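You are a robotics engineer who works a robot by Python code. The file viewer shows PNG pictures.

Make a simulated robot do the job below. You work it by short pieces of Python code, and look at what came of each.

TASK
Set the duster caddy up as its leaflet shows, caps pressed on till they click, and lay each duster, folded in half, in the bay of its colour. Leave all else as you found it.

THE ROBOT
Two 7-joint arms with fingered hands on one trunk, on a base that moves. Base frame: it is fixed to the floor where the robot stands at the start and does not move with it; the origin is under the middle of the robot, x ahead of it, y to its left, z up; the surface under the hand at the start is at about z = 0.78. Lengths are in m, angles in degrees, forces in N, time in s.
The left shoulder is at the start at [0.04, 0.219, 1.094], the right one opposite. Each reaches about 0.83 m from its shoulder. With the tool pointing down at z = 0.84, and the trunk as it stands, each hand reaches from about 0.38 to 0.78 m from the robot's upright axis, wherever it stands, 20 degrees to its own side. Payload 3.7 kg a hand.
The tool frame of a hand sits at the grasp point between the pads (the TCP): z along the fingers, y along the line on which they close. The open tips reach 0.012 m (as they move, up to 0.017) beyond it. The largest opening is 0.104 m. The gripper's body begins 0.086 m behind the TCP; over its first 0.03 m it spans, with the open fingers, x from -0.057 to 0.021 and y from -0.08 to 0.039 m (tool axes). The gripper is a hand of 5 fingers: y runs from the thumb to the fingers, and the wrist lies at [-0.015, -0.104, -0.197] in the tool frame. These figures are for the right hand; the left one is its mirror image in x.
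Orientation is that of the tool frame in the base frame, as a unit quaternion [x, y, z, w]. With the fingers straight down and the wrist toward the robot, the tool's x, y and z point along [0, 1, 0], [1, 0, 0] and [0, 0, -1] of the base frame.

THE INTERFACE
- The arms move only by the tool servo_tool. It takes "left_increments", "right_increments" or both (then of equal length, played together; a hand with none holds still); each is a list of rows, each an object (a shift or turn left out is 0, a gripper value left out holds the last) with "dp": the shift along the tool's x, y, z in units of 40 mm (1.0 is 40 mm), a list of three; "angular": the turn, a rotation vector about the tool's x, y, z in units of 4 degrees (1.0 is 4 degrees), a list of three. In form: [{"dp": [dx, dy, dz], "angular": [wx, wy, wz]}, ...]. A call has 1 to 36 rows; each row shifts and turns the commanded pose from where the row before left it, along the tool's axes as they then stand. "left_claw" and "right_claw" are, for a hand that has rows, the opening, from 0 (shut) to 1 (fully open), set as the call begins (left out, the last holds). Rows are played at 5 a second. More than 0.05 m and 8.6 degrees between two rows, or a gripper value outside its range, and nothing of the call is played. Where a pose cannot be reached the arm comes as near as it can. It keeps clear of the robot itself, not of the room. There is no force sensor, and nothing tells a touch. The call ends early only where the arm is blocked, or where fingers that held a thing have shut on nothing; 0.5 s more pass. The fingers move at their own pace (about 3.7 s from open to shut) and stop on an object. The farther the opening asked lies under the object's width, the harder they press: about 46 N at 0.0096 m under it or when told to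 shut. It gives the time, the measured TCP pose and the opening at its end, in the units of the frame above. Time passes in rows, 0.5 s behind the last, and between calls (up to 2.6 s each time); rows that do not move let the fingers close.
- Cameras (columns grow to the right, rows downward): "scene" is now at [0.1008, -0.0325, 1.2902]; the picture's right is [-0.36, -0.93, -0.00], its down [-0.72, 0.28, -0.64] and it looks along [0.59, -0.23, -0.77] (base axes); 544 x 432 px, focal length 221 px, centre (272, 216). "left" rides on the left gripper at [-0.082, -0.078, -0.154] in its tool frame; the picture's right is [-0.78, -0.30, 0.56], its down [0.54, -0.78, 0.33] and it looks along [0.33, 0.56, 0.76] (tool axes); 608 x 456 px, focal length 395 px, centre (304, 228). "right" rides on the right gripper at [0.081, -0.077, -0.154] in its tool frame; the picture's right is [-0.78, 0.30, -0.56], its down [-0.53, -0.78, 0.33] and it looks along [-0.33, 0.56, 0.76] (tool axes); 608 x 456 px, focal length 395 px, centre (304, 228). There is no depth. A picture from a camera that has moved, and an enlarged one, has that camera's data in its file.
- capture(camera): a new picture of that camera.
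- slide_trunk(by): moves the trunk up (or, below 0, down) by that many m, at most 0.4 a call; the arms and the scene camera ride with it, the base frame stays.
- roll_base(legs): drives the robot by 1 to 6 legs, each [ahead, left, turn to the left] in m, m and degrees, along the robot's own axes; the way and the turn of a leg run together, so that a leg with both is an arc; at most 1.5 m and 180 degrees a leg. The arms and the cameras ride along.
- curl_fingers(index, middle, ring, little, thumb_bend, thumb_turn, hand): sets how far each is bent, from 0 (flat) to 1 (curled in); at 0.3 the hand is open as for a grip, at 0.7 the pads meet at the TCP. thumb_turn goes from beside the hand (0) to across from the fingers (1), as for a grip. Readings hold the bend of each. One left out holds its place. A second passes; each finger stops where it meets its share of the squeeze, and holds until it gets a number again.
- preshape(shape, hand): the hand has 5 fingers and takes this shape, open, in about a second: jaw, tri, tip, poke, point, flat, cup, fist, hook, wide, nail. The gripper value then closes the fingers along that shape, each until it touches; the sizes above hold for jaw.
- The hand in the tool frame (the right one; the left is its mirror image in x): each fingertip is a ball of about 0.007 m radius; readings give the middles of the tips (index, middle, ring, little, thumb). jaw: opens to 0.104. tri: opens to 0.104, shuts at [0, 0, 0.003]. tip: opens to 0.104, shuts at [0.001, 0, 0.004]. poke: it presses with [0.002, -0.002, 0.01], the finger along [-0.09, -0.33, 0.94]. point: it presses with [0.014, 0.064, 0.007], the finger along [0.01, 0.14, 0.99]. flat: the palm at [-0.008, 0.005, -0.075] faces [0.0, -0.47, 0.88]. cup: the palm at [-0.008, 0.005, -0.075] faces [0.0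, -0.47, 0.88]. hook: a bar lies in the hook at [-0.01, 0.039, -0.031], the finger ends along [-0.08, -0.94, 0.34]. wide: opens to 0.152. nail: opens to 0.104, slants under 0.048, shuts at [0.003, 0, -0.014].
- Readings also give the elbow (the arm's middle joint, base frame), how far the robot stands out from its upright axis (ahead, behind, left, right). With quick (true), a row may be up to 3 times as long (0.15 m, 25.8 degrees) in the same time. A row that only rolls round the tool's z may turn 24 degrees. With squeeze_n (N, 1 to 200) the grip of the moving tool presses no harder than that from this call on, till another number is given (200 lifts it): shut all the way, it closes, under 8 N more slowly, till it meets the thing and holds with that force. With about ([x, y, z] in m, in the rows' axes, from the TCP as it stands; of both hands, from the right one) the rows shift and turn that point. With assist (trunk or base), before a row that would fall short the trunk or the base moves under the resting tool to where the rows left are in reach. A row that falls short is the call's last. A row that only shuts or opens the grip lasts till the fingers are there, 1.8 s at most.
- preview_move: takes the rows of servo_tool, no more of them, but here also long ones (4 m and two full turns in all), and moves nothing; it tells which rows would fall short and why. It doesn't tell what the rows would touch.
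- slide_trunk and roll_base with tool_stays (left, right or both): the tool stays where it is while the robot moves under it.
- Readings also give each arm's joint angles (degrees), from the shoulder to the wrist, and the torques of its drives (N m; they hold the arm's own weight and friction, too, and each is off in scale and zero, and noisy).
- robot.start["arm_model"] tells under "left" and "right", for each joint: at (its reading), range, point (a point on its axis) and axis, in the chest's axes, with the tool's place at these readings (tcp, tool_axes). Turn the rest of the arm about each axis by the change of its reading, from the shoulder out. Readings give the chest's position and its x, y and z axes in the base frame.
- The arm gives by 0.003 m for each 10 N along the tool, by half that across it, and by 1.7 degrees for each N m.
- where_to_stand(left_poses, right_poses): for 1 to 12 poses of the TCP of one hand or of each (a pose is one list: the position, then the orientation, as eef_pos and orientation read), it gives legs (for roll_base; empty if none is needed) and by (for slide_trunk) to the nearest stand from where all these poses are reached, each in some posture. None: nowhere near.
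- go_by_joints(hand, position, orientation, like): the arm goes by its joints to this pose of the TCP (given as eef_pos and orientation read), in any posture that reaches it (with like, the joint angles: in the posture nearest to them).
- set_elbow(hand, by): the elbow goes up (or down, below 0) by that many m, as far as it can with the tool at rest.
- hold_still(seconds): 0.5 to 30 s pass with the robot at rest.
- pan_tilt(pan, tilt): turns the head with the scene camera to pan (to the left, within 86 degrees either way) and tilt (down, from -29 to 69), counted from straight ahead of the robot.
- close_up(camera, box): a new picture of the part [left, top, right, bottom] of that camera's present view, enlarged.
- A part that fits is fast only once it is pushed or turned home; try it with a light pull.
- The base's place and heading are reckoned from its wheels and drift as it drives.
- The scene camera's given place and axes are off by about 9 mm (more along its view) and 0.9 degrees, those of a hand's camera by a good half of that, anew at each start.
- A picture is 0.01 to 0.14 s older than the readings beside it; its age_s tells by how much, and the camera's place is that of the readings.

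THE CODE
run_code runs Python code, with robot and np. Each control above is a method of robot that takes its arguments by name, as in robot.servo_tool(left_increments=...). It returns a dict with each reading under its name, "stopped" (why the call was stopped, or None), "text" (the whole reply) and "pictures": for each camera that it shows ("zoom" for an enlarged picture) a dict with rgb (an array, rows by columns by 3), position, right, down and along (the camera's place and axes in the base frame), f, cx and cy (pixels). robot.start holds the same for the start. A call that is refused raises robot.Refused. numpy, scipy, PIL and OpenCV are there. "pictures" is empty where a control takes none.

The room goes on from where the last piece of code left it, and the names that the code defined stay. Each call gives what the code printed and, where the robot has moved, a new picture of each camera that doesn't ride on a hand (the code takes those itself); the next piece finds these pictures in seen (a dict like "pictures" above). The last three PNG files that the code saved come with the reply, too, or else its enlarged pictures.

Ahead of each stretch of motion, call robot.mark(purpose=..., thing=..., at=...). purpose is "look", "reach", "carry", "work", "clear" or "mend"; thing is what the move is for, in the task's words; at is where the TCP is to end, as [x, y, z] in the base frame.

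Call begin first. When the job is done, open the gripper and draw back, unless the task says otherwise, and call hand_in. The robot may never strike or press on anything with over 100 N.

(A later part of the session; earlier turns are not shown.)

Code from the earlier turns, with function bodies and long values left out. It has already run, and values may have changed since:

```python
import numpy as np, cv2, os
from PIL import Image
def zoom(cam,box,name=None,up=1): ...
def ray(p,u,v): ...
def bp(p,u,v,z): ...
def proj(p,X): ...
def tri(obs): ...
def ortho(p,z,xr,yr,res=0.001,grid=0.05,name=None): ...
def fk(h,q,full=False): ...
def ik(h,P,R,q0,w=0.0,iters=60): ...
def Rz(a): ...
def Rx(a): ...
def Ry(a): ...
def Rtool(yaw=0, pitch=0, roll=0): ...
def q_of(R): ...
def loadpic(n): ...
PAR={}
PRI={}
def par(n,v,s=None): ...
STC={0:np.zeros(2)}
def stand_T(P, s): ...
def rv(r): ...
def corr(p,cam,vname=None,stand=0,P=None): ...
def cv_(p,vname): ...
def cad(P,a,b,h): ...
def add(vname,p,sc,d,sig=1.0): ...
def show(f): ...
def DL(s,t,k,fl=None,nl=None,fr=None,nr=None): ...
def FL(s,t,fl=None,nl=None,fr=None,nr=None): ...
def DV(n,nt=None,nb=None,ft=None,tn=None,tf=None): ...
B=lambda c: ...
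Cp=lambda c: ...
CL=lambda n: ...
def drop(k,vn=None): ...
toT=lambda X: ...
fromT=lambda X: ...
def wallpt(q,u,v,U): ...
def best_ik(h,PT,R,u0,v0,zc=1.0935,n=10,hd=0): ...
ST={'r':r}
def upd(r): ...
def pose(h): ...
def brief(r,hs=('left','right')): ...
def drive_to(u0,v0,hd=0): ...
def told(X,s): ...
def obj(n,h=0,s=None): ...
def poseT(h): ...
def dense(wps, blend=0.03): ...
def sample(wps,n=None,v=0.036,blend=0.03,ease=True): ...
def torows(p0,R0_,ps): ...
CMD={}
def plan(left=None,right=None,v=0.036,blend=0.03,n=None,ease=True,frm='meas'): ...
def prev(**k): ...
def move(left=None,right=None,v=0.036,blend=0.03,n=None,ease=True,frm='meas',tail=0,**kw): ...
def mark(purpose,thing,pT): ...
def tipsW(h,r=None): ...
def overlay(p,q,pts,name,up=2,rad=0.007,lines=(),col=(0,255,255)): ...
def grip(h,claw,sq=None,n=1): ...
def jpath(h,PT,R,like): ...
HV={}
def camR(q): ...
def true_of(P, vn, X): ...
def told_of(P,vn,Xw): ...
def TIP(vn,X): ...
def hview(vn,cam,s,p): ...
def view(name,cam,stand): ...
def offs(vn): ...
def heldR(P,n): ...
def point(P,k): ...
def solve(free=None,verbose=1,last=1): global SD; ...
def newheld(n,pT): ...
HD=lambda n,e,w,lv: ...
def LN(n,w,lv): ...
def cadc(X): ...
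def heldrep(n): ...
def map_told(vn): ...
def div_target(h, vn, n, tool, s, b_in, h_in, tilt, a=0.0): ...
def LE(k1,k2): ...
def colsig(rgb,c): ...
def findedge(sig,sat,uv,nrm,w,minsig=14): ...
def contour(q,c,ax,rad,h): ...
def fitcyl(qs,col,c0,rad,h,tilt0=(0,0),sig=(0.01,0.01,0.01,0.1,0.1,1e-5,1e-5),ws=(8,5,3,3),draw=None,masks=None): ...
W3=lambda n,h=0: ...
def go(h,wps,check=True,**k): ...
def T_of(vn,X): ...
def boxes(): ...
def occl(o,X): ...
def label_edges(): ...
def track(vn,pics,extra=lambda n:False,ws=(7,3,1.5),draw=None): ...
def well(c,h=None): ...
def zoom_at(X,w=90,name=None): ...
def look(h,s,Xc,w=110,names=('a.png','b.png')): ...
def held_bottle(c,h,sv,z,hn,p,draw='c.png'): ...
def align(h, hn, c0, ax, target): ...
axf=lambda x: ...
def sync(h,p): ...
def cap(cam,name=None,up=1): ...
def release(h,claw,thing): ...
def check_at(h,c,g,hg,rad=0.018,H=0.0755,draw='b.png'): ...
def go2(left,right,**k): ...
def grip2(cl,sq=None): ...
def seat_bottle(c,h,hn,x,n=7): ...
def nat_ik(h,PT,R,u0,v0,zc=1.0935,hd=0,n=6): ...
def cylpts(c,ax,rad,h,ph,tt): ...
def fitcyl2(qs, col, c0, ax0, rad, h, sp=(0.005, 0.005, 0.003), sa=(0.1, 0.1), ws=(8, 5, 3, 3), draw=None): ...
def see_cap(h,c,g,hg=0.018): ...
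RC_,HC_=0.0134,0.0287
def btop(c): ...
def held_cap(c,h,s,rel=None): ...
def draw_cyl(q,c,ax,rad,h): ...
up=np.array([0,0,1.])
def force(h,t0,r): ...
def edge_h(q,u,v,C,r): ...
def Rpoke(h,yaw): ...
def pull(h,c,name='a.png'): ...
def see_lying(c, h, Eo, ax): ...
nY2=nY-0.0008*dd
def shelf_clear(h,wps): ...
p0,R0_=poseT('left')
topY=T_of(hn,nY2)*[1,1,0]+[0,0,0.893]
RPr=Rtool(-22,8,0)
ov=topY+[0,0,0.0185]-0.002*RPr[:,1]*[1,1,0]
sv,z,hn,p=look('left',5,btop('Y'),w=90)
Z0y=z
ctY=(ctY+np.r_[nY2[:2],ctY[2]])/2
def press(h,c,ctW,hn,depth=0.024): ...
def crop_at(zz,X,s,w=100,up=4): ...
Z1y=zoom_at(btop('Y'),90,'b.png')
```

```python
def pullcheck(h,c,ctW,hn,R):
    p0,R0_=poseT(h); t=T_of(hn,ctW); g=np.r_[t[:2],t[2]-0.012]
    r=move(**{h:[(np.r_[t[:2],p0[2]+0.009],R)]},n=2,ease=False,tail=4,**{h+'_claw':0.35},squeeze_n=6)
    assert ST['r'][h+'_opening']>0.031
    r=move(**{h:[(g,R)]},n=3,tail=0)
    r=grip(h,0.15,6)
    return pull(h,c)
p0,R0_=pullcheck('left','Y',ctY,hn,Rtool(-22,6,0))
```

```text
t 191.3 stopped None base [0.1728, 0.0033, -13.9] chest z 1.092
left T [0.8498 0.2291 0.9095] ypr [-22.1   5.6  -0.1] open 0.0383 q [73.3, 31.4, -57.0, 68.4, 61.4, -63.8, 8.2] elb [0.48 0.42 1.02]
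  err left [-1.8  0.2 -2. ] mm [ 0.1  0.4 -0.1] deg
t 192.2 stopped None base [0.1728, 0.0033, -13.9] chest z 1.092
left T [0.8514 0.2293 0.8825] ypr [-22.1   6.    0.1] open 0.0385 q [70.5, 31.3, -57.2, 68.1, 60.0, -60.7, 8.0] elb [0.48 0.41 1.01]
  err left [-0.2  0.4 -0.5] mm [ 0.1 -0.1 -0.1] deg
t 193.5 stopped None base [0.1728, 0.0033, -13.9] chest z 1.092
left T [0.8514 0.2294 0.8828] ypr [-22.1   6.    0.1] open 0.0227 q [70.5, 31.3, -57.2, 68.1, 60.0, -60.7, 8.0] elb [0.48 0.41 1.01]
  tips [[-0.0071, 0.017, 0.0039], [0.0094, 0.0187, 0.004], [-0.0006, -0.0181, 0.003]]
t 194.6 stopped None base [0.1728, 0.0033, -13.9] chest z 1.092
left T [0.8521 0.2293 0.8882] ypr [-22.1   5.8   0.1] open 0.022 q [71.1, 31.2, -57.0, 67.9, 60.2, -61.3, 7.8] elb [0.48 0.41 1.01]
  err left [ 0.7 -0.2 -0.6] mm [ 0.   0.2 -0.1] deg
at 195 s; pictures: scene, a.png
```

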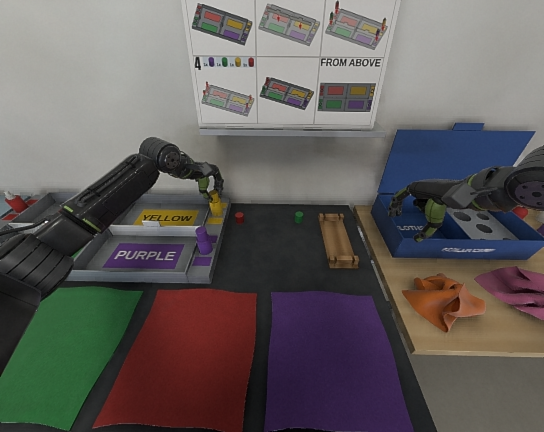

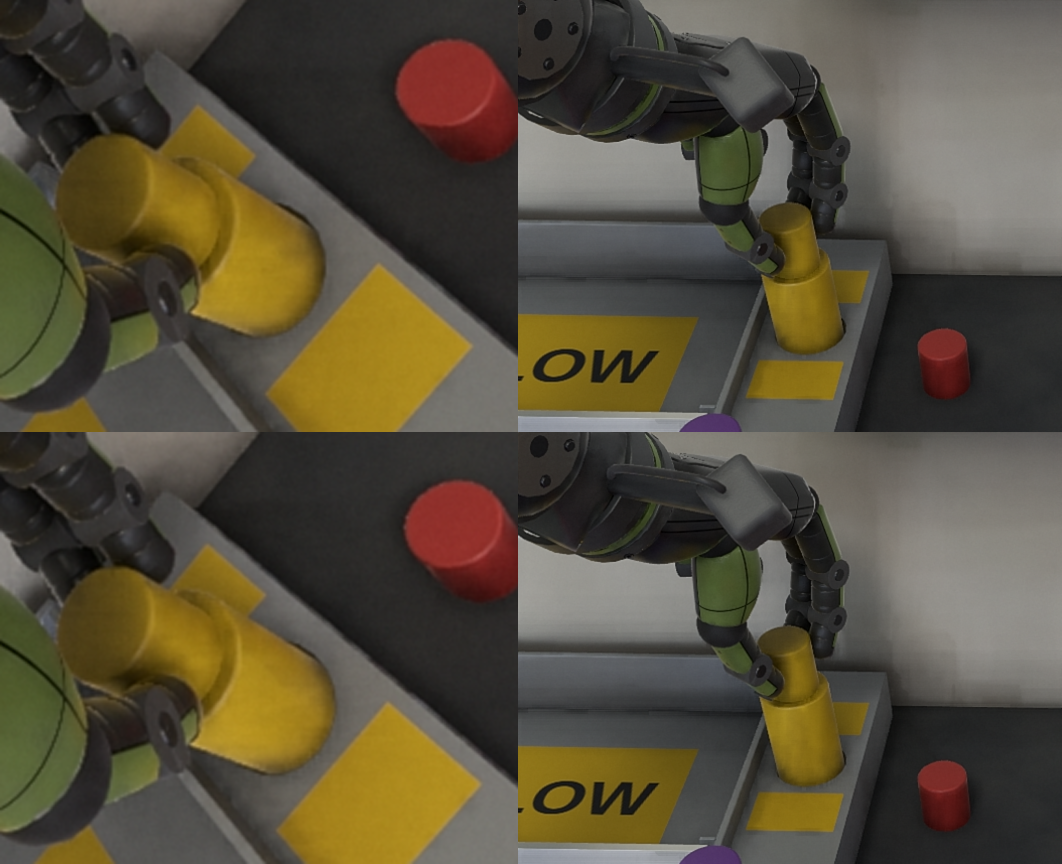

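```python
r=move(left=[(p0-[0,0,0.0005],R0_)],n=2,ease=False)
r=release('left',0.36,'yellow cap')
p0,R0_=poseT('left'); kR=T_of(hn,W3('kR')); kR[2]=0.782+0.018; RKr=Rtool(-10,4,22); kR-=0.0035*RKr[:,2]*[1,1,0]; print(kR)
mark('reach','red cap',kR)
r=go('left',[(p0+[0,0,0.03],Rtool(-20,9,0)),(p0+[-0.012,-0.04,0.03],Rtool(-14,9,16)),(kR+[0,-0.005,0.075],RKr)],v=0.026,blend=0.012,left_claw=0.45,tail=1)
kR2=see_cap('left','R',kR+0.0035*RKr[:,2]*[1,1,0]); z=zoom_at(fromT(kR),100,'c.png')
```

```text
t 195.5 stopped None base [0.1728, 0.0033, -13.9] chest z 1.092
left T [0.8525 0.2302 0.8827] ypr [-22.    6.    0.1] open 0.022 q [70.5, 31.2, -57.1, 67.8, 60.0, -60.7, 7.7] elb [0.48 0.41 1.01]
  err left [1.  0.8 0.4] mm [-0.   0.   0.1] deg
t 196.8 stopped None base [0.1728, 0.0033, -13.9] chest z 1.092
left T [0.8524 0.2294 0.8827] ypr [-22.    6.    0.1] open 0.0382 q [70.6, 31.1, -57.1, 67.7, 60.0, -60.7, 7.7] elb [0.48 0.41 1.01]
[0.84825981 0.15468221 0.8       ]
clear 0.018 every row is in reach
t 199.0 stopped None base [0.1728, 0.0033, -13.9] chest z 1.0915
left T [0.8476 0.1501 0.8755] ypr [-10.2   3.7  22.3] open 0.0463 q [76.1, 13.9, -71.6, 67.0, 30.2, -78.0, 34.2] elb [0.52 0.32 1.02]
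  err left [-0.6  0.4  0.5] mm [ 0.3  0.3 -0.2] deg
shift mm [0.2 0.1 0. ] [0.0134 0.0291] ([89], 0.07889571543544255)
at 199 s; pictures: scene, a.png, b.png, c.png
```

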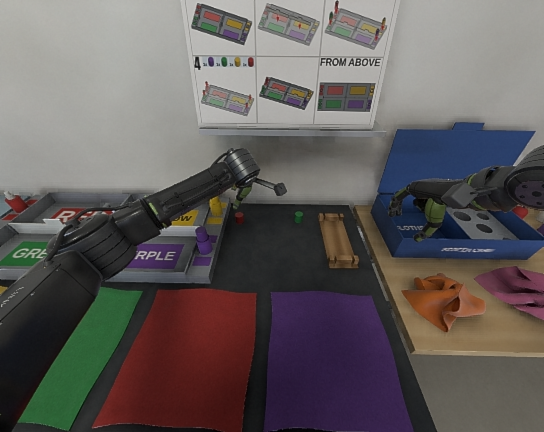

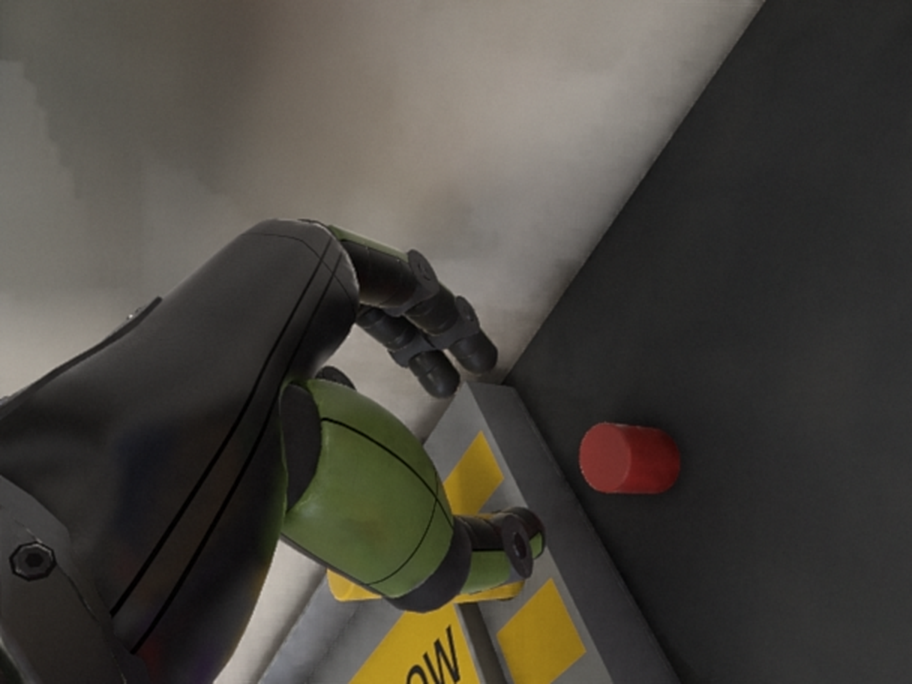

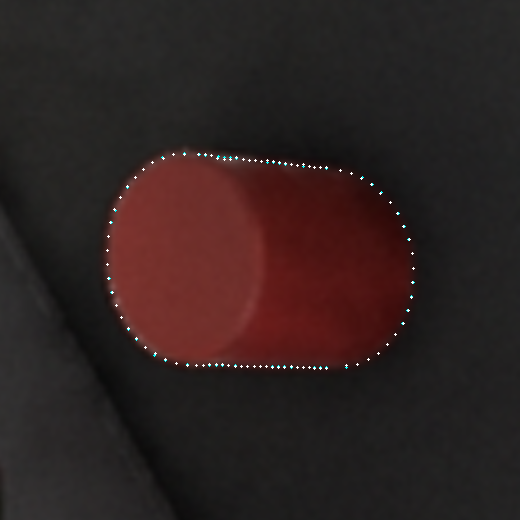

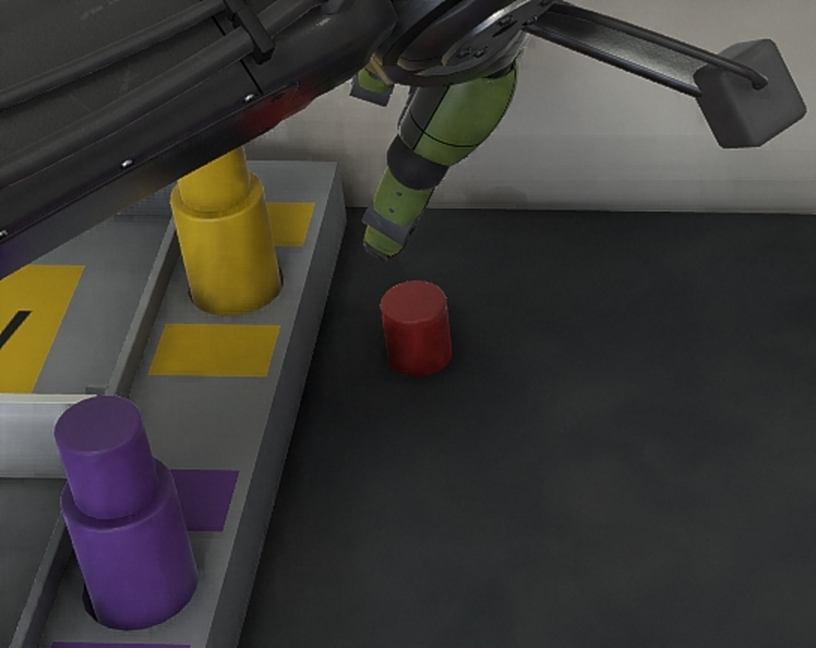

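```python
r=go('left',[(kR+[0,0,0.03],RKr),(kR,RKr)],v=0.018,tail=1)
kR2=see_cap('left','R',kR+0.0035*RKr[:,2]*[1,1,0]); p0,R0_=poseT('left'); relR=R0_.T@(kR2-[0,0,0.018]-p0); axR=R0_.T@up; print(relR)
assert np.linalg.norm((kR2-p0-0.0035*R0_[:,2])[:2])<0.003
r=grip('left',0.15,5); assert r['left_opening']>0.017
r=go('left',[(p0+[0,0,0.05],R0_)],v=0.02); print(np.array(r['left_fingertips'])[[0,1,4]]); assert r['left_opening']>0.017
kG=toT(told(W3('kG'),5))+[-0.001,-0.008,0]; kG[2]=0.800; RKg=Rtool(15,4,0)
mark('reach','green cap',kG)
r=go2([(p0+[-0.05,0.0,0.135],R0_),([0.76,0.25,0.95],Rtool(-10,4,22))],[([0.74,-0.17,0.93],RKg),(kG+[0,0,0.06],RKg)],v=0.03,right_claw=0.45,tail=1)
print(np.array(r['left_fingertips'])[[0,1,4]])
kG=see_cap('right','G',kG)
```

```text
clear 0.039 every row is in reach
t 200.5 stopped None base [0.1728, 0.0033, -13.9] chest z 1.0915
left T [0.8485 0.1542 0.7988] ypr [-10.2   4.2  22. ] open 0.0463 q [68.9, 13.6, -73.3, 63.7, 24.5, -70.3, 37.6] elb [0.51 0.32 0.98]
  err left [ 0.2 -0.5 -1.2] mm [-0.1 -0.2 -0.2] deg
shift mm [ 0.2 -0.4  0. ] [0.0133 0.0292] ([89], 0.18348079219264068)
[-0.00474068 -0.00084133  0.01596957]
t 201.6 stopped None base [0.1728, 0.0033, -13.9] chest z 1.0915
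left T [0.8485 0.1544 0.7991] ypr [-10.2   4.2  22. ] open 0.0232 q [68.9, 13.6, -73.2, 63.7, 24.5, -70.3, 37.6] elb [0.51 0.32 0.98]
  tips [[-0.008, 0.0183, 0.0031], [0.0085, 0.0189, 0.0039], [0.0, -0.0195, 0.0022]]
clear 0.04 every row is in reach
t 202.9 stopped None base [0.1728, 0.0033, -13.9] chest z 1.0919
left T [0.8485 0.1541 0.8488] ypr [-10.1   4.2  21.8] open 0.0234 q [73.5, 14.7, -72.5, 66.9, 28.5, -75.0, 35.8] elb [0.51 0.33 1.01]
  err left [0.3 0.1 0.2] mm [-0.1  0.   0. ] deg
[[-0.0099  0.0171  0.0037]
 [ 0.0077  0.0184  0.0042]
 [-0.0001 -0.019   0.0017]]
clear 0.018 every row is in reach
t 206.6 stopped None base [0.1728, 0.0033, -13.9] chest z 1.0918
left T [0.76   0.2507 0.9491] ypr [-9.7  3.8 21.6] open 0.0211 q [76.8, 37.0, -64.3, 99.7, 38.7, -92.2, 34.4] elb [0.47 0.44 1.04]
right T [ 0.8564 -0.0573  0.8605] ypr [15.   4.1 -0.2] open 0.0464 q [75.0, 21.1, -68.9, 64.2, 52.2, -60.1, 27.8] elb [ 0.5  -0.27  1.02]
  err left [ 0.   0.7 -0.9] mm [-0.4  0.3  0.2] deg
  err right [-0.2  0.8  0.5] mm [-0.2 -0.1 -0.1] deg
[[-0.0099  0.0171  0.0037]
 [ 0.0077  0.0184  0.0042]
 [ 0.0007 -0.0187  0.003 ]]
shift mm [-0.1 -1.8  0. ] [0.0132 0.0295] ([89], 0.11586389831915936)
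at 207 s; pictures: scene, a.png, b.png
```

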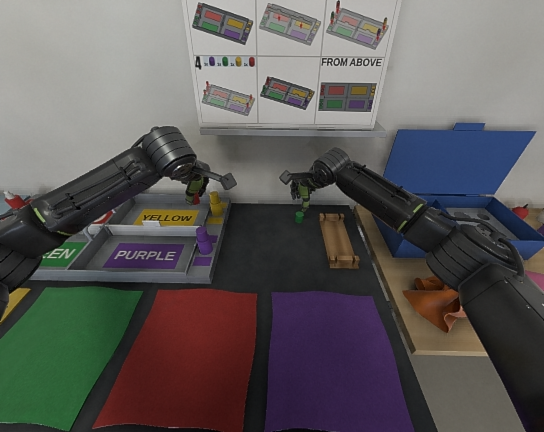

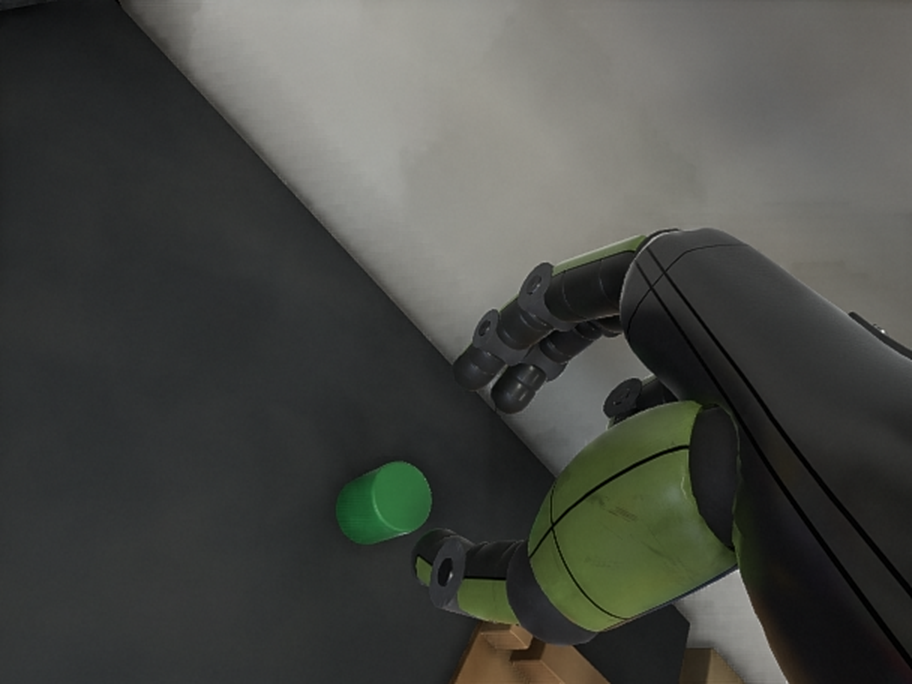

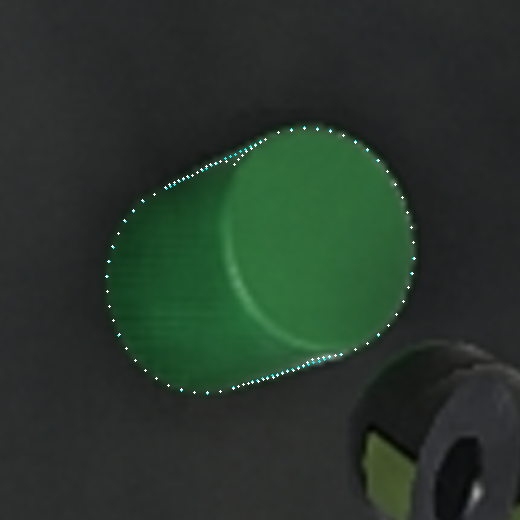

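```python
r=go('right',[(kG,RKg)],v=0.018,tail=1)
kG2=see_cap('right','G',kG); p0,R0_=poseT('right'); relG=R0_.T@(kG2-[0,0,0.018]-p0); axG=R0_.T@up; print(relG)
assert np.linalg.norm((kG2-p0)[:2])<0.003
r=grip('right',0.15,5); assert r['right_opening']>0.017
mark('carry','red and green caps',[0.76,0.89,0.95])
r=go('right',[(p0+[0,0,0.05],R0_),([0.78,-0.05,0.93],Rtool(22,4,0)),([0.68,-0.03,0.955],Rtool(32,4,0))],v=0.03,tail=1); print(np.array(r['right_fingertips'])[[0,1,4]],np.array(r['left_fingertips'])[[0,1,4]])
assert r['right_opening']>0.017 and r['left_opening']>0.017
r=drive_to(0.168,0.725)
STC[6]=np.array(r['robot x, y, heading'][:2]); print(np.array(r['right_fingertips'])[[0,1,4]],np.array(r['left_fingertips'])[[0,1,4]])
def newstand(s,prev_):
    view('tmp%d'%s,'scene',s)
    R,t=stand_T(PAR,prev_); d=(R@np.r_[STC[s],0]+t)[:2]-STC[s]
    for k,v in zip('xya',[d[0],d[1],PAR['s%d_a'%prev_]]): PAR['s%d_%s'%(s,k)]=float(v); PRI['s%d_%s'%(s,k)]=(float(v),PRI['s%d_%s'%(s,k)][1])
newstand(6,5)
sv,z,hn,p=look('left',6,cad(PAR,0,0.2,0),w=200)
track(sv,[z],extra=lambda n:n.startswith('s6_'),ws=(14,7,3,1.5),draw='a.png'); show(lambda n:n.startswith('s6_'))
track(hn,[p],draw='b.png'); print(offs(hn))
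zn=zoom_at(cad(PAR,0,0.33,0.07),90,'c.png')
```

```text
clear 0.024 every row is in reach
t 207.9 stopped None base [0.1728, 0.0033, -13.9] chest z 1.0918
right T [ 0.8566 -0.0601  0.7989] ypr [14.9  4.1  0.2] open 0.0464 q [69.2, 20.2, -69.5, 60.9, 49.3, -53.5, 27.4] elb [ 0.5  -0.27  0.99]
  err right [ 0.  -0.2 -1.1] mm [ 0.2 -0.1 -0. ] deg
shift mm [ 0.3 -1.   0. ] [0.0134 0.0289] ([89], 0.10884289204128644)
[-0.00131159 -0.00191549  0.01678928]
t 209.2 stopped None base [0.1728, 0.0033, -13.9] chest z 1.0918
right T [ 0.8565 -0.0604  0.7992] ypr [14.9  4.1  0.2] open 0.0196 q [69.3, 20.2, -69.5, 61.0, 49.2, -53.6, 27.5] elb [ 0.5  -0.27  0.99]
  tips [[0.0093, 0.016, 0.0043], [-0.0079, 0.0167, 0.0036], [0.0005, -0.0192, 0.0026]]
clear 0.023 every row is in reach
t 211.7 stopped None base [0.1728, 0.0033, -13.9] chest z 1.0923
right T [ 0.6796 -0.03    0.9557] ypr [32.1  3.8 -0.1] open 0.0189 q [77.7, 37.7, -64.0, 109.8, 62.7, -77.0, 35.3] elb [ 0.47 -0.35  1.05]
  err right [-0.4 -0.   0.7] mm [-0.2  0.1  0. ] deg
[[ 0.0093  0.016   0.0043]
 [-0.0088  0.0174  0.0043]
 [ 0.0005 -0.0192  0.0026]] [[-0.0099  0.0171  0.0037]
 [ 0.0077  0.0184  0.0042]
 [-0.0013 -0.0189  0.0023]]
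t 215.7 stopped None base [0.3371, 0.6588, -13.8] chest z 1.0923
left T [0.7589 0.9201 0.95  ] ypr [-9.9  4.  22. ] open 0.0212 q [76.7, 37.0, -64.5, 99.8, 38.4, -92.1, 34.4] elb [0.47 1.11 1.04]
right T [0.6781 0.6397 0.9552] ypr [31.9  3.8  0. ] open 0.0198 q [77.7, 37.7, -64.0, 109.6, 62.8, -77.0, 35.2] elb [0.47 0.32 1.04]
base T [0.173 0.719 0.   ]
[[ 0.0093  0.016   0.0043]
 [-0.0083  0.0175  0.004 ]
 [ 0.0005 -0.0192  0.0026]] [[-0.0081  0.0171  0.0041]
 [ 0.0077  0.0184  0.0042]
 [ 0.0003 -0.0187  0.0035]]
S22n 98 rms 0.32 []
s6_x=0.0121(0.0009), s6_y=0.0096(0.0012), s6_a=0.0099(0.0018)
H22n 43 rms 0.38 []
[ 1.7 -2.9  0.6]
at 216 s; pictures: scene, a.png, b.png, c.png
```

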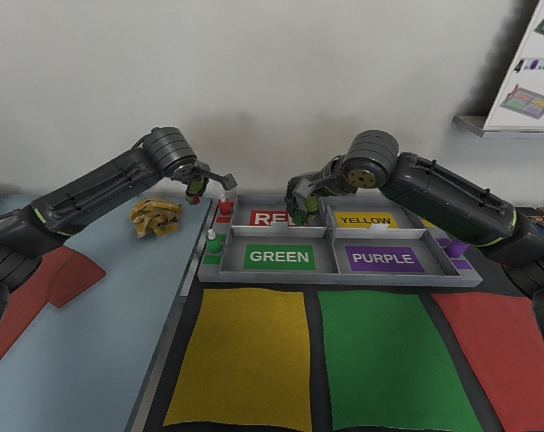

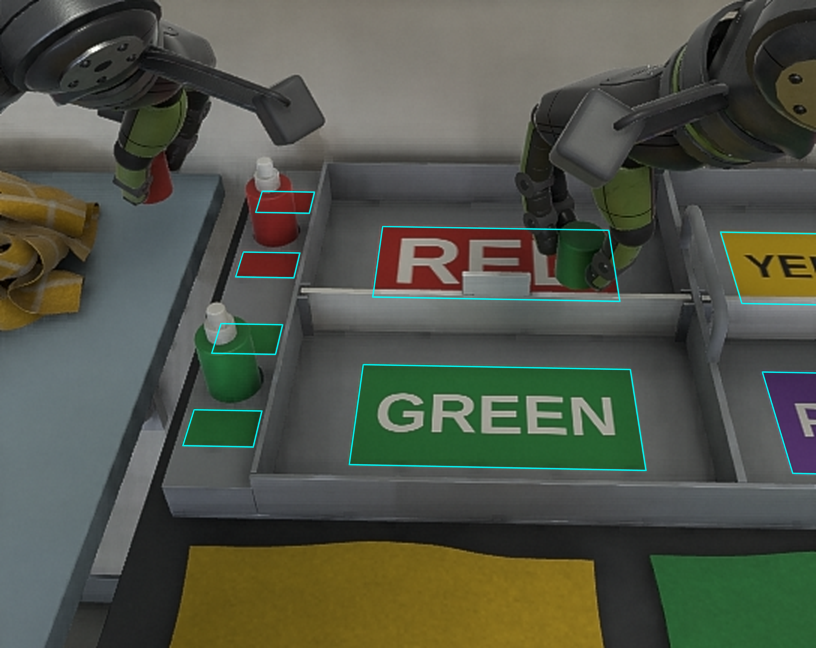

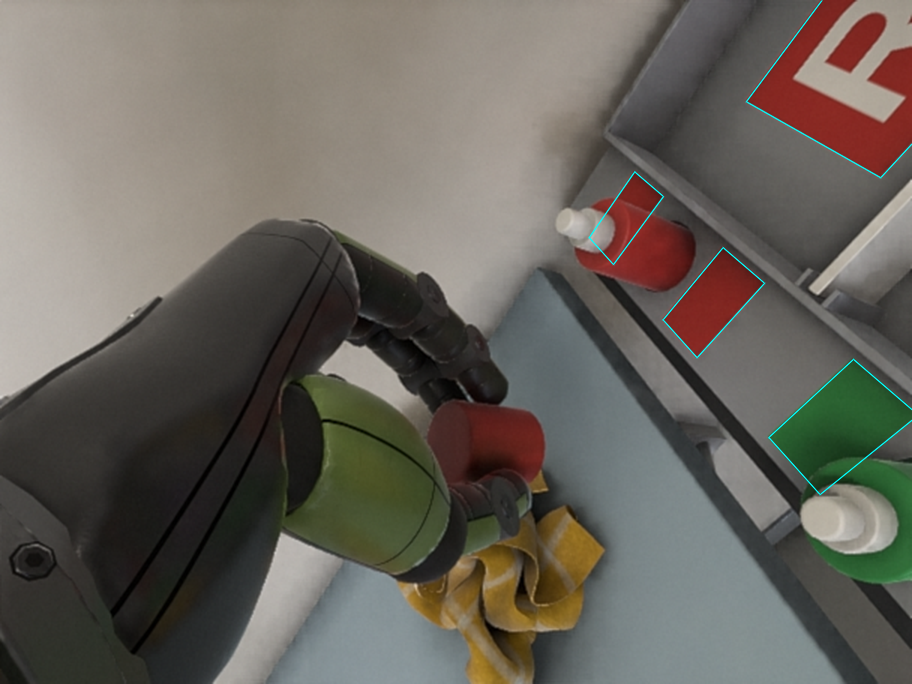

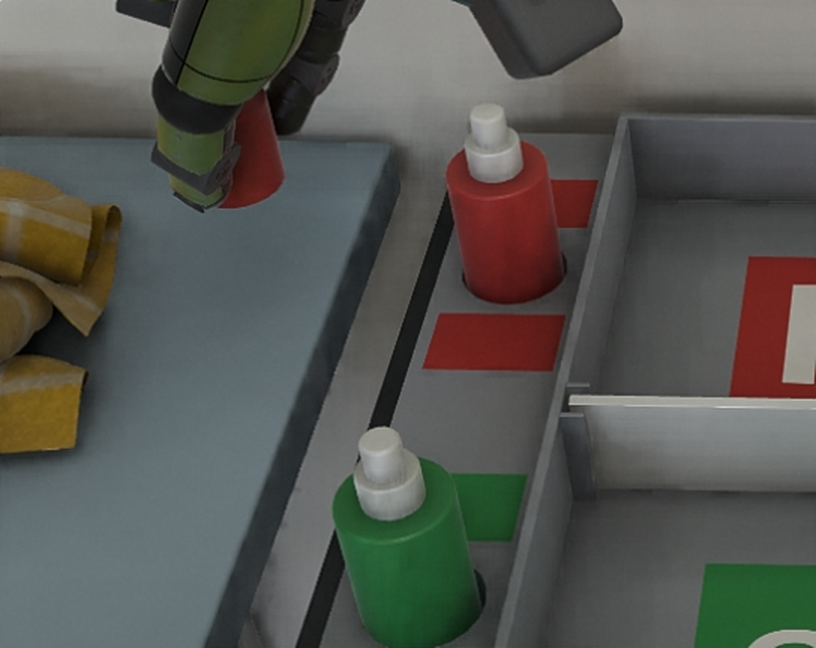

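```python
qz=cv_(zn,sv); qh=cv_(p,hn)
nR,e=tri([(qz,486/1.5,113/1.5),(qh,569/1.5,221/1.5)]); print((toT(nR-btop('R'))*1000).round(1),e)
nG,e=tri([(qz,379/1.5,441/1.5),(qh,820/1.5,517/1.5)]); print((toT(nG-btop('G'))*1000).round(1),e)
pT,R=poseT('left'); c0=true_of(PAR,hn,fromT(pT+R@relR))
c_,a_,i=fitcyl2([qz,qh],'R',c0,[0,0,1],RC_,0.029,sp=(0.002,0.002,0.002),sa=(0.06,0.06),ws=(6,4,3,2),draw='c.png'); print((toT(c_-c0)*1000).round(1),np.degrees(toT(a_)[:2]).round(1),i)
w1=align('left',hn,c_,a_,nR+[0,0,0.011]); relR=R.T@(T_of(hn,c_)-pT)
mark('carry','red cap',w1[0]-[0,0,0.032])
r=go('left',[(w1[0]+[-0.015,0.005,0.015],w1[1]),w1],v=0.026,tail=1)
def over_nozzle(c,h,s,rel,n_):
    sv,z,hn,p=look(h,s,btop(c)+[0,0,-0.02],w=90); track(sv,[z]); track(hn,[p]); print(offs(hn))
    zh=zoom(h,[260,220,440,355] if h=='left' else [168,220,348,355]); qh=cv_(zh,hn); qz=cv_(z,sv)
    pT,R=poseT(h); c0=true_of(PAR,hn,fromT(pT+R@rel))
    c_,a_,i=fitcyl2([qz,cv_(p,hn)],c,c0,[0,0,1],RC_,0.029,sp=(0.0015,0.0015,0.0015),sa=(0.05,0.05),ws=(6,4,3,2),draw='c.png')
    print('cap bottom vs nozzle',(toT(c_-n_)*1000).round(1),'predicted',(toT(c0-n_)*1000).round(1),'tilt',np.degrees(toT(a_)[:2]).round(1),i)
    for q_,pp,nm in((qh,zh,'b.png'),(qz,z,'a.png')): overlay(pp,q_,[],nm,2,lines=draw_cyl(q_,c_,a_,RC_,0.029)+draw_cyl(q_,n_-0.012*up,up,0.006,0.012))
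    return sv,z,hn,p,c_,a_,qh
sv,z,hn,p,c_,a_,qh=over_nozzle('R','left',6,relR,nR)
```

```text
[-16.8  -4.9  13.9] [0.0005873491941958581, 0.0005873491941959071]
[0.1 1.6 0.9] [0.00019282983169966917, 0.00019282983169992878]
[-0.6  1.  -0.2] [-2.1 -2.2] ([37, 60], 0.22)
clear 0.046 every row is in reach
t 217.3 stopped None base [0.3371, 0.6589, -13.8] chest z 1.0923
left T [0.8413 0.8668 0.926 ] ypr [-9.6  2.1 19.5] open 0.0212 q [78.9, 20.4, -65.8, 71.4, 36.3, -82.3, 28.3] elb [0.51 1.03 1.04]
  err left [0.3 0.9 0.2] mm [0.1 0.2 0.1] deg
S23n 31 rms 0.85 [(('LN', ('DL', 1, 1, 1, 1, 1), ('DL', 1, 1, 1, 1, -1
H23n 31 rms 1.10 [(('LN', ('DL', 1, 1, 1, -1, 1), ('DL', 1, 1, 1, 1, 1
[ 1.4 -4.1  0.3]
cap bottom vs nozzle [0.7 0.6 9. ] predicted [-0.3 -0.4 10.4] tilt [0.9 0.2] ([45, 63], 0.26)
at 217 s; pictures: scene, c.png, b.png, a.png
```

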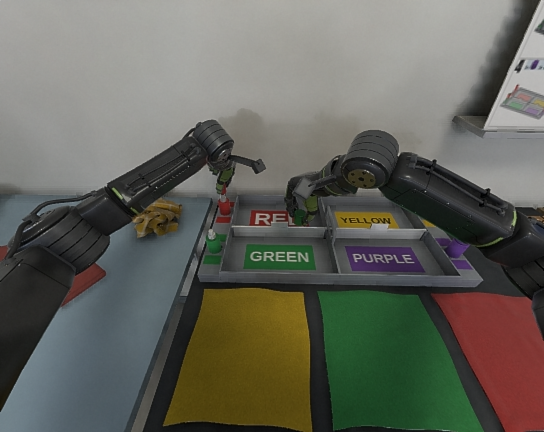

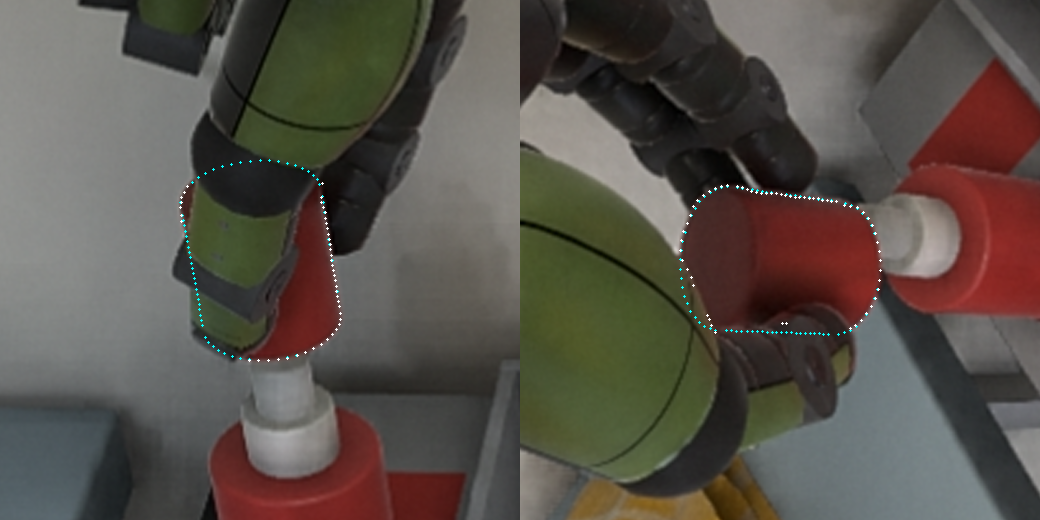

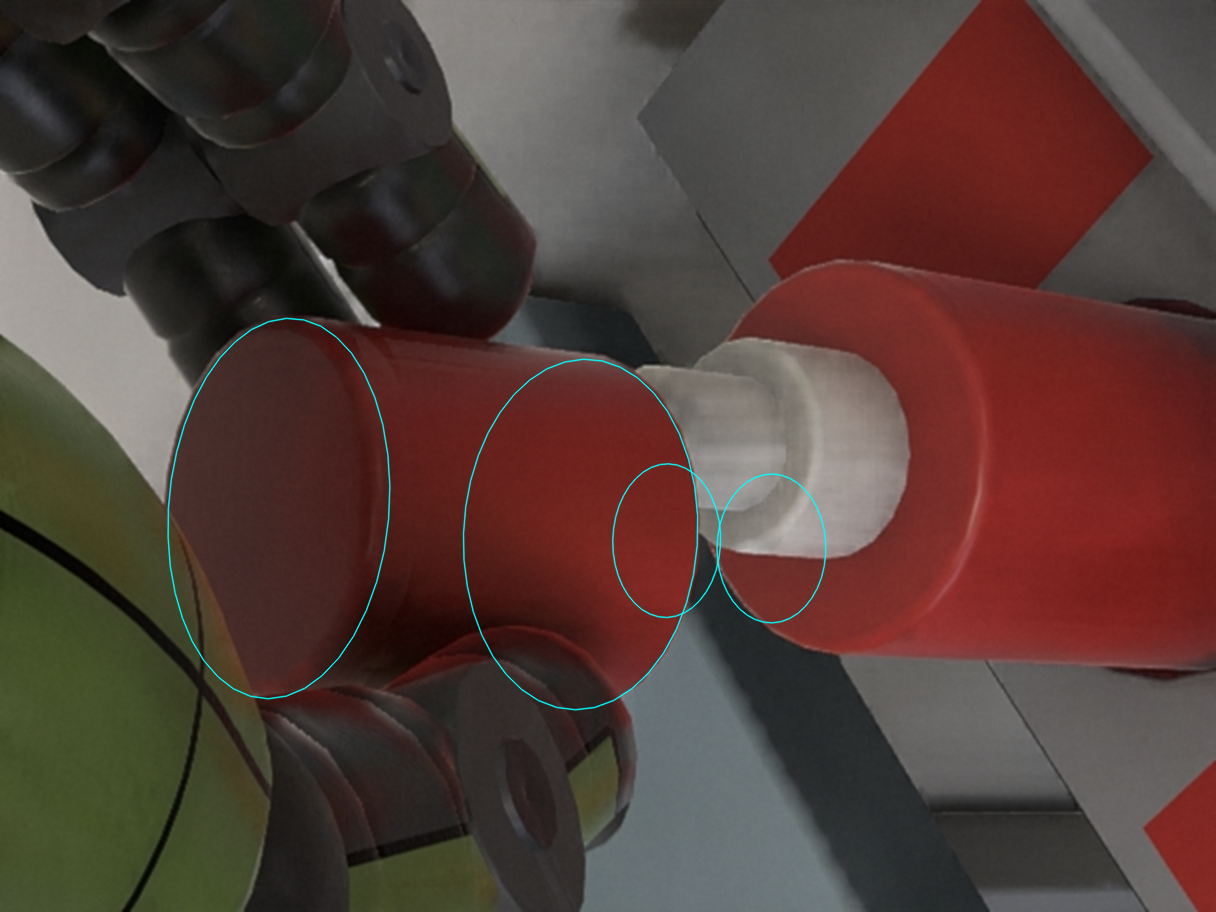

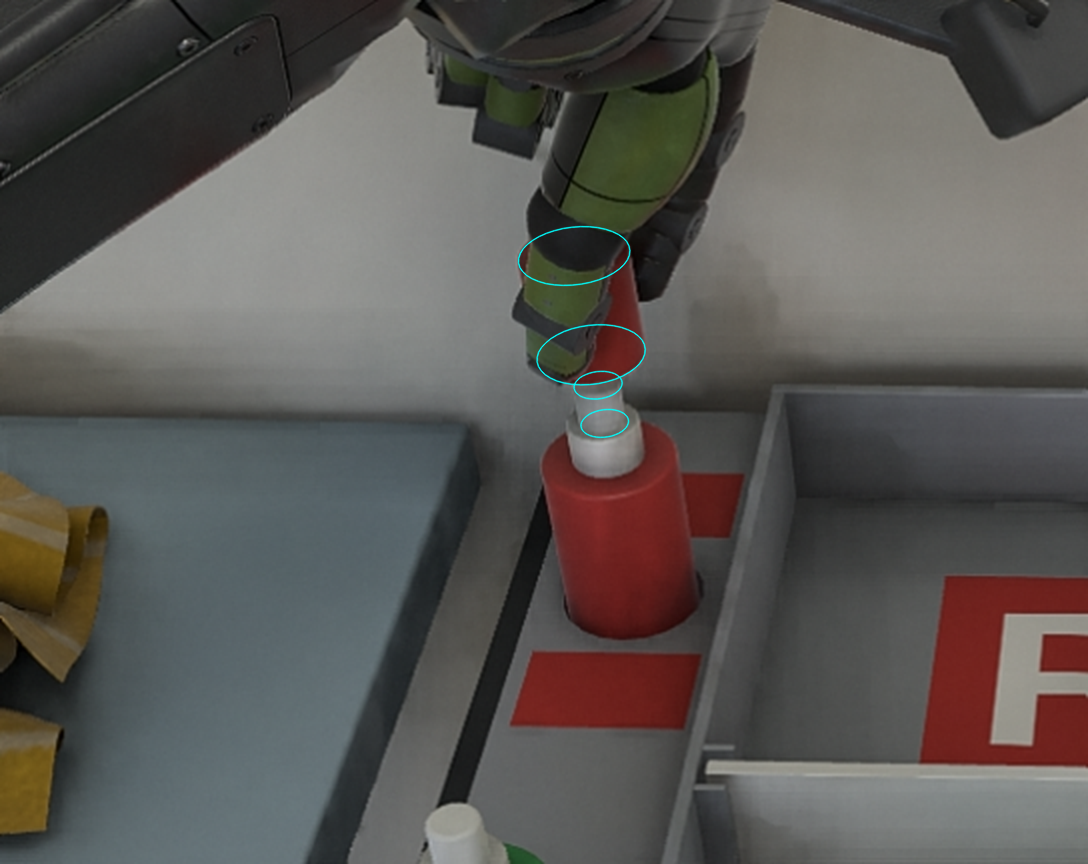

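```python
zt_=btop('R')[2]+0.0012
A_=[bp(qz,486/1.5,113/1.5,zt_),bp(cv_(HV['H22n'],'H22n'),569/1.5,221/1.5,zt_),bp(qh,752/2,441/2,zt_-0.012)+[0,0,0.012]]
print([(toT(a-btop('R'))*1000).round(1) for a in A_]); nR=np.mean(A_,0)
w1=align('left',hn,c_,a_,nR+[0,0,0.008]); relR=poseT('left')[1].T@(T_of(hn,c_)-poseT('left')[0])
r=go('left',[w1],n=3,tail=1)
sv,z,hn,p,c_,a_,qh=over_nozzle('R','left',6,relR,nR)
```

```text
[array([0.9, 0.9, 1.2]), array([-2.3, -0.8,  1.2]), array([-0.1, -0.5,  1.2])]
clear 0.032 every row is in reach
t 218.3 stopped None base [0.3371, 0.6589, -13.8] chest z 1.0923
left T [0.8565 0.8702 0.9124] ypr [-9.4  2.8 19.7] open 0.0212 q [78.1, 19.3, -66.1, 67.3, 35.0, -78.5, 27.4] elb [0.51 1.02 1.04]
  err left [ 0.1 -0.2  0.4] mm [-0.1  0.1  0.1] deg
S24n 31 rms 0.81 [(('LN', ('DL', 1, 1, 1, 1, 1), ('DL', 1, 1, 1, 1, -1
H24n 28 rms 1.01 [(('LN', ('DL', 1, 1, 1, -1, 1), ('DL', 1, 1, 1, 1, 1
[ 1.3 -4.8  0.3]
cap bottom vs nozzle [ 0.2 -1.   7.6] predicted [-0.3 -1.2  8.1] tilt [-0.1  0.5] ([45, 64], 0.23)
at 218 s; pictures: scene, c.png, b.png, a.png
```

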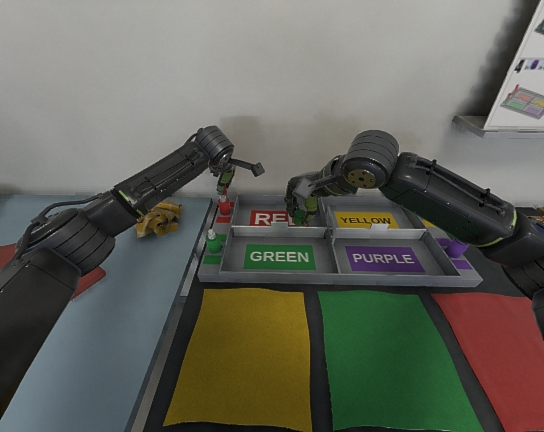

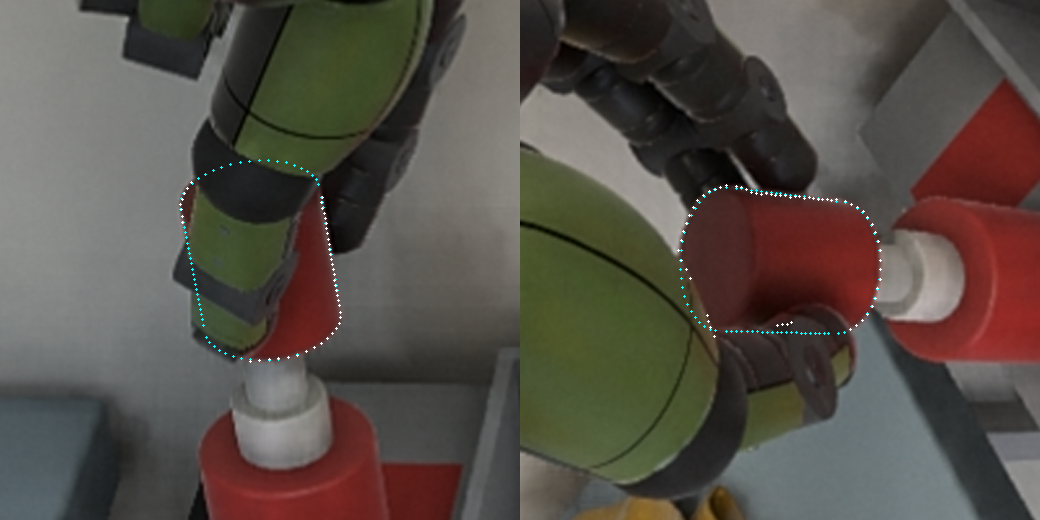

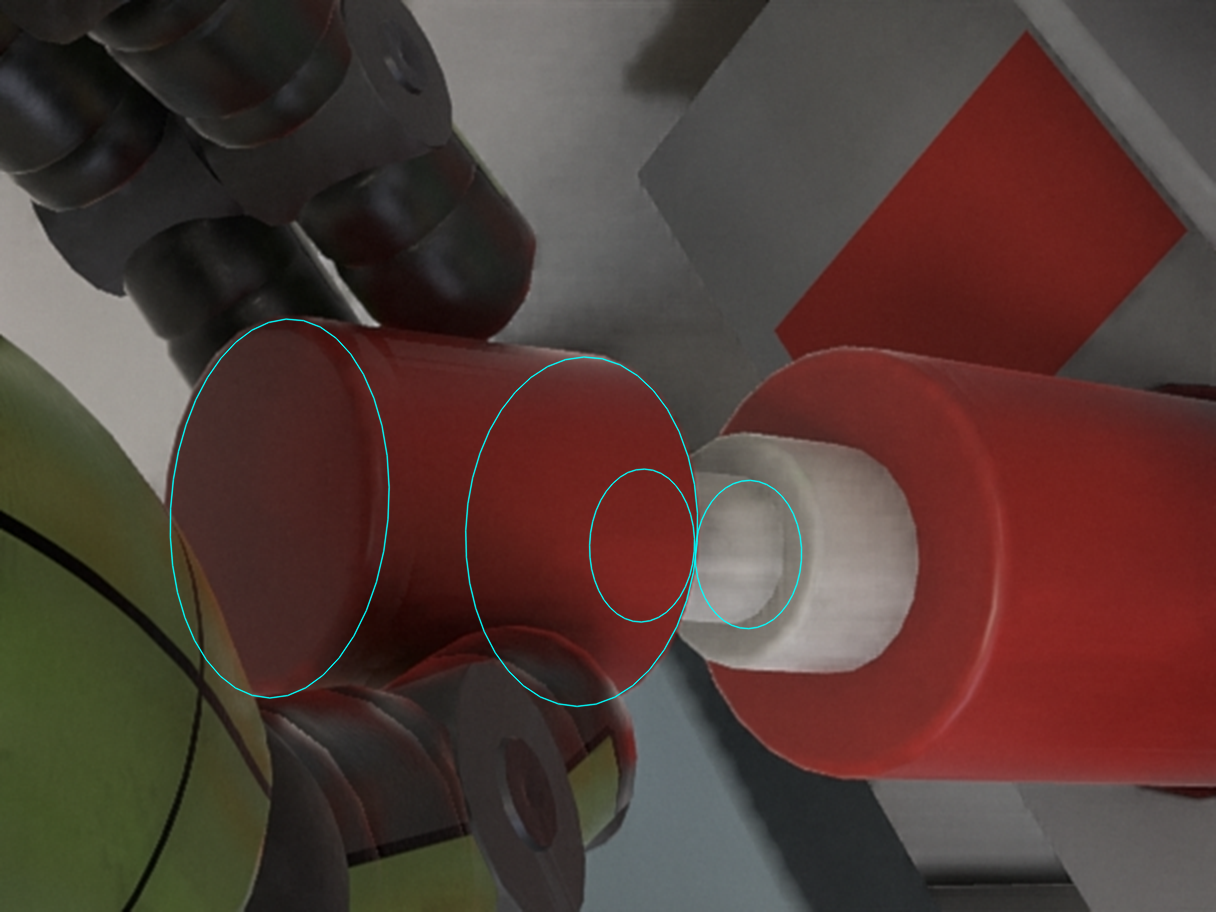

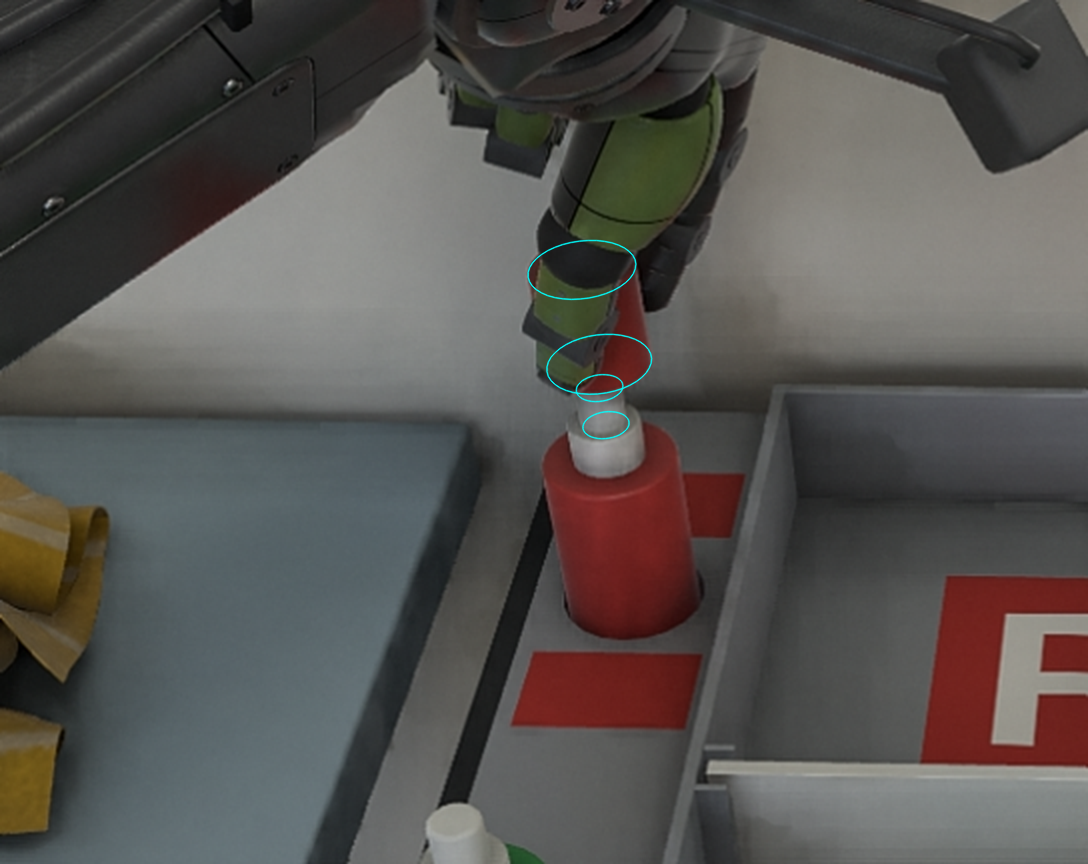

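```python
import inspect
print(brief(ST['r']) if False else '')
print(poseT('left'),poseT('right'))
print(hn,c_,a_,nR)
```

```text
(array([0.85617878, 0.86983971, 0.91210064]), array([[ 0.13868502,  0.98498469,  0.10281838],
       [ 0.9316723 , -0.16496689,  0.32368603],
       [ 0.33578742,  0.05090263, -0.94056139]])) (array([0.67814376, 0.64023143, 0.9553    ]), array([[-0.52824443,  0.84719642,  0.05671024],
       [ 0.84909004,  0.52721932,  0.03295286],
       [-0.00198119,  0.06555927, -0.99784671]]))
H24n [1.05048864 0.65901728 0.89354328] [7.64500397e-04 8.97181549e-03 9.99959460e-01] [1.05053491 0.65999171 0.88597175]
at 218 s; pictures: none, as the robot has not moved
```

```python
w1=align('left',hn,c_,a_,nR+[0,0,0.003]); w2=align('left',hn,c_,a_,nR+[0,0,-0.0205])
print(w1[0],w2[0])
mark('carry','red cap',w2[0])
r=go('left',[w1,w2],n=7,blend=0.002,tail=1)
sv,z,hn,p=look('left',6,btop('R')+[0,0,-0.02],w=90)
```

```text
[0.85602935 0.87062997 0.90750173] [0.85603376 0.87062402 0.88400141]
clear 0.032 every row is in reach
t 220.2 stopped None base [0.3371, 0.6589, -13.8] chest z 1.0923
left T [0.8567 0.8714 0.884 ] ypr [-9.6  2.8 20.1] open 0.0212 q [75.4, 19.3, -67.0, 67.0, 32.9, -76.2, 28.4] elb [0.51 1.02 1.02]
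  err left [ 0.7  0.7 -0. ] mm [-0.  -0.  -0.1] deg
at 220 s; pictures: scene, a.png, b.png
```

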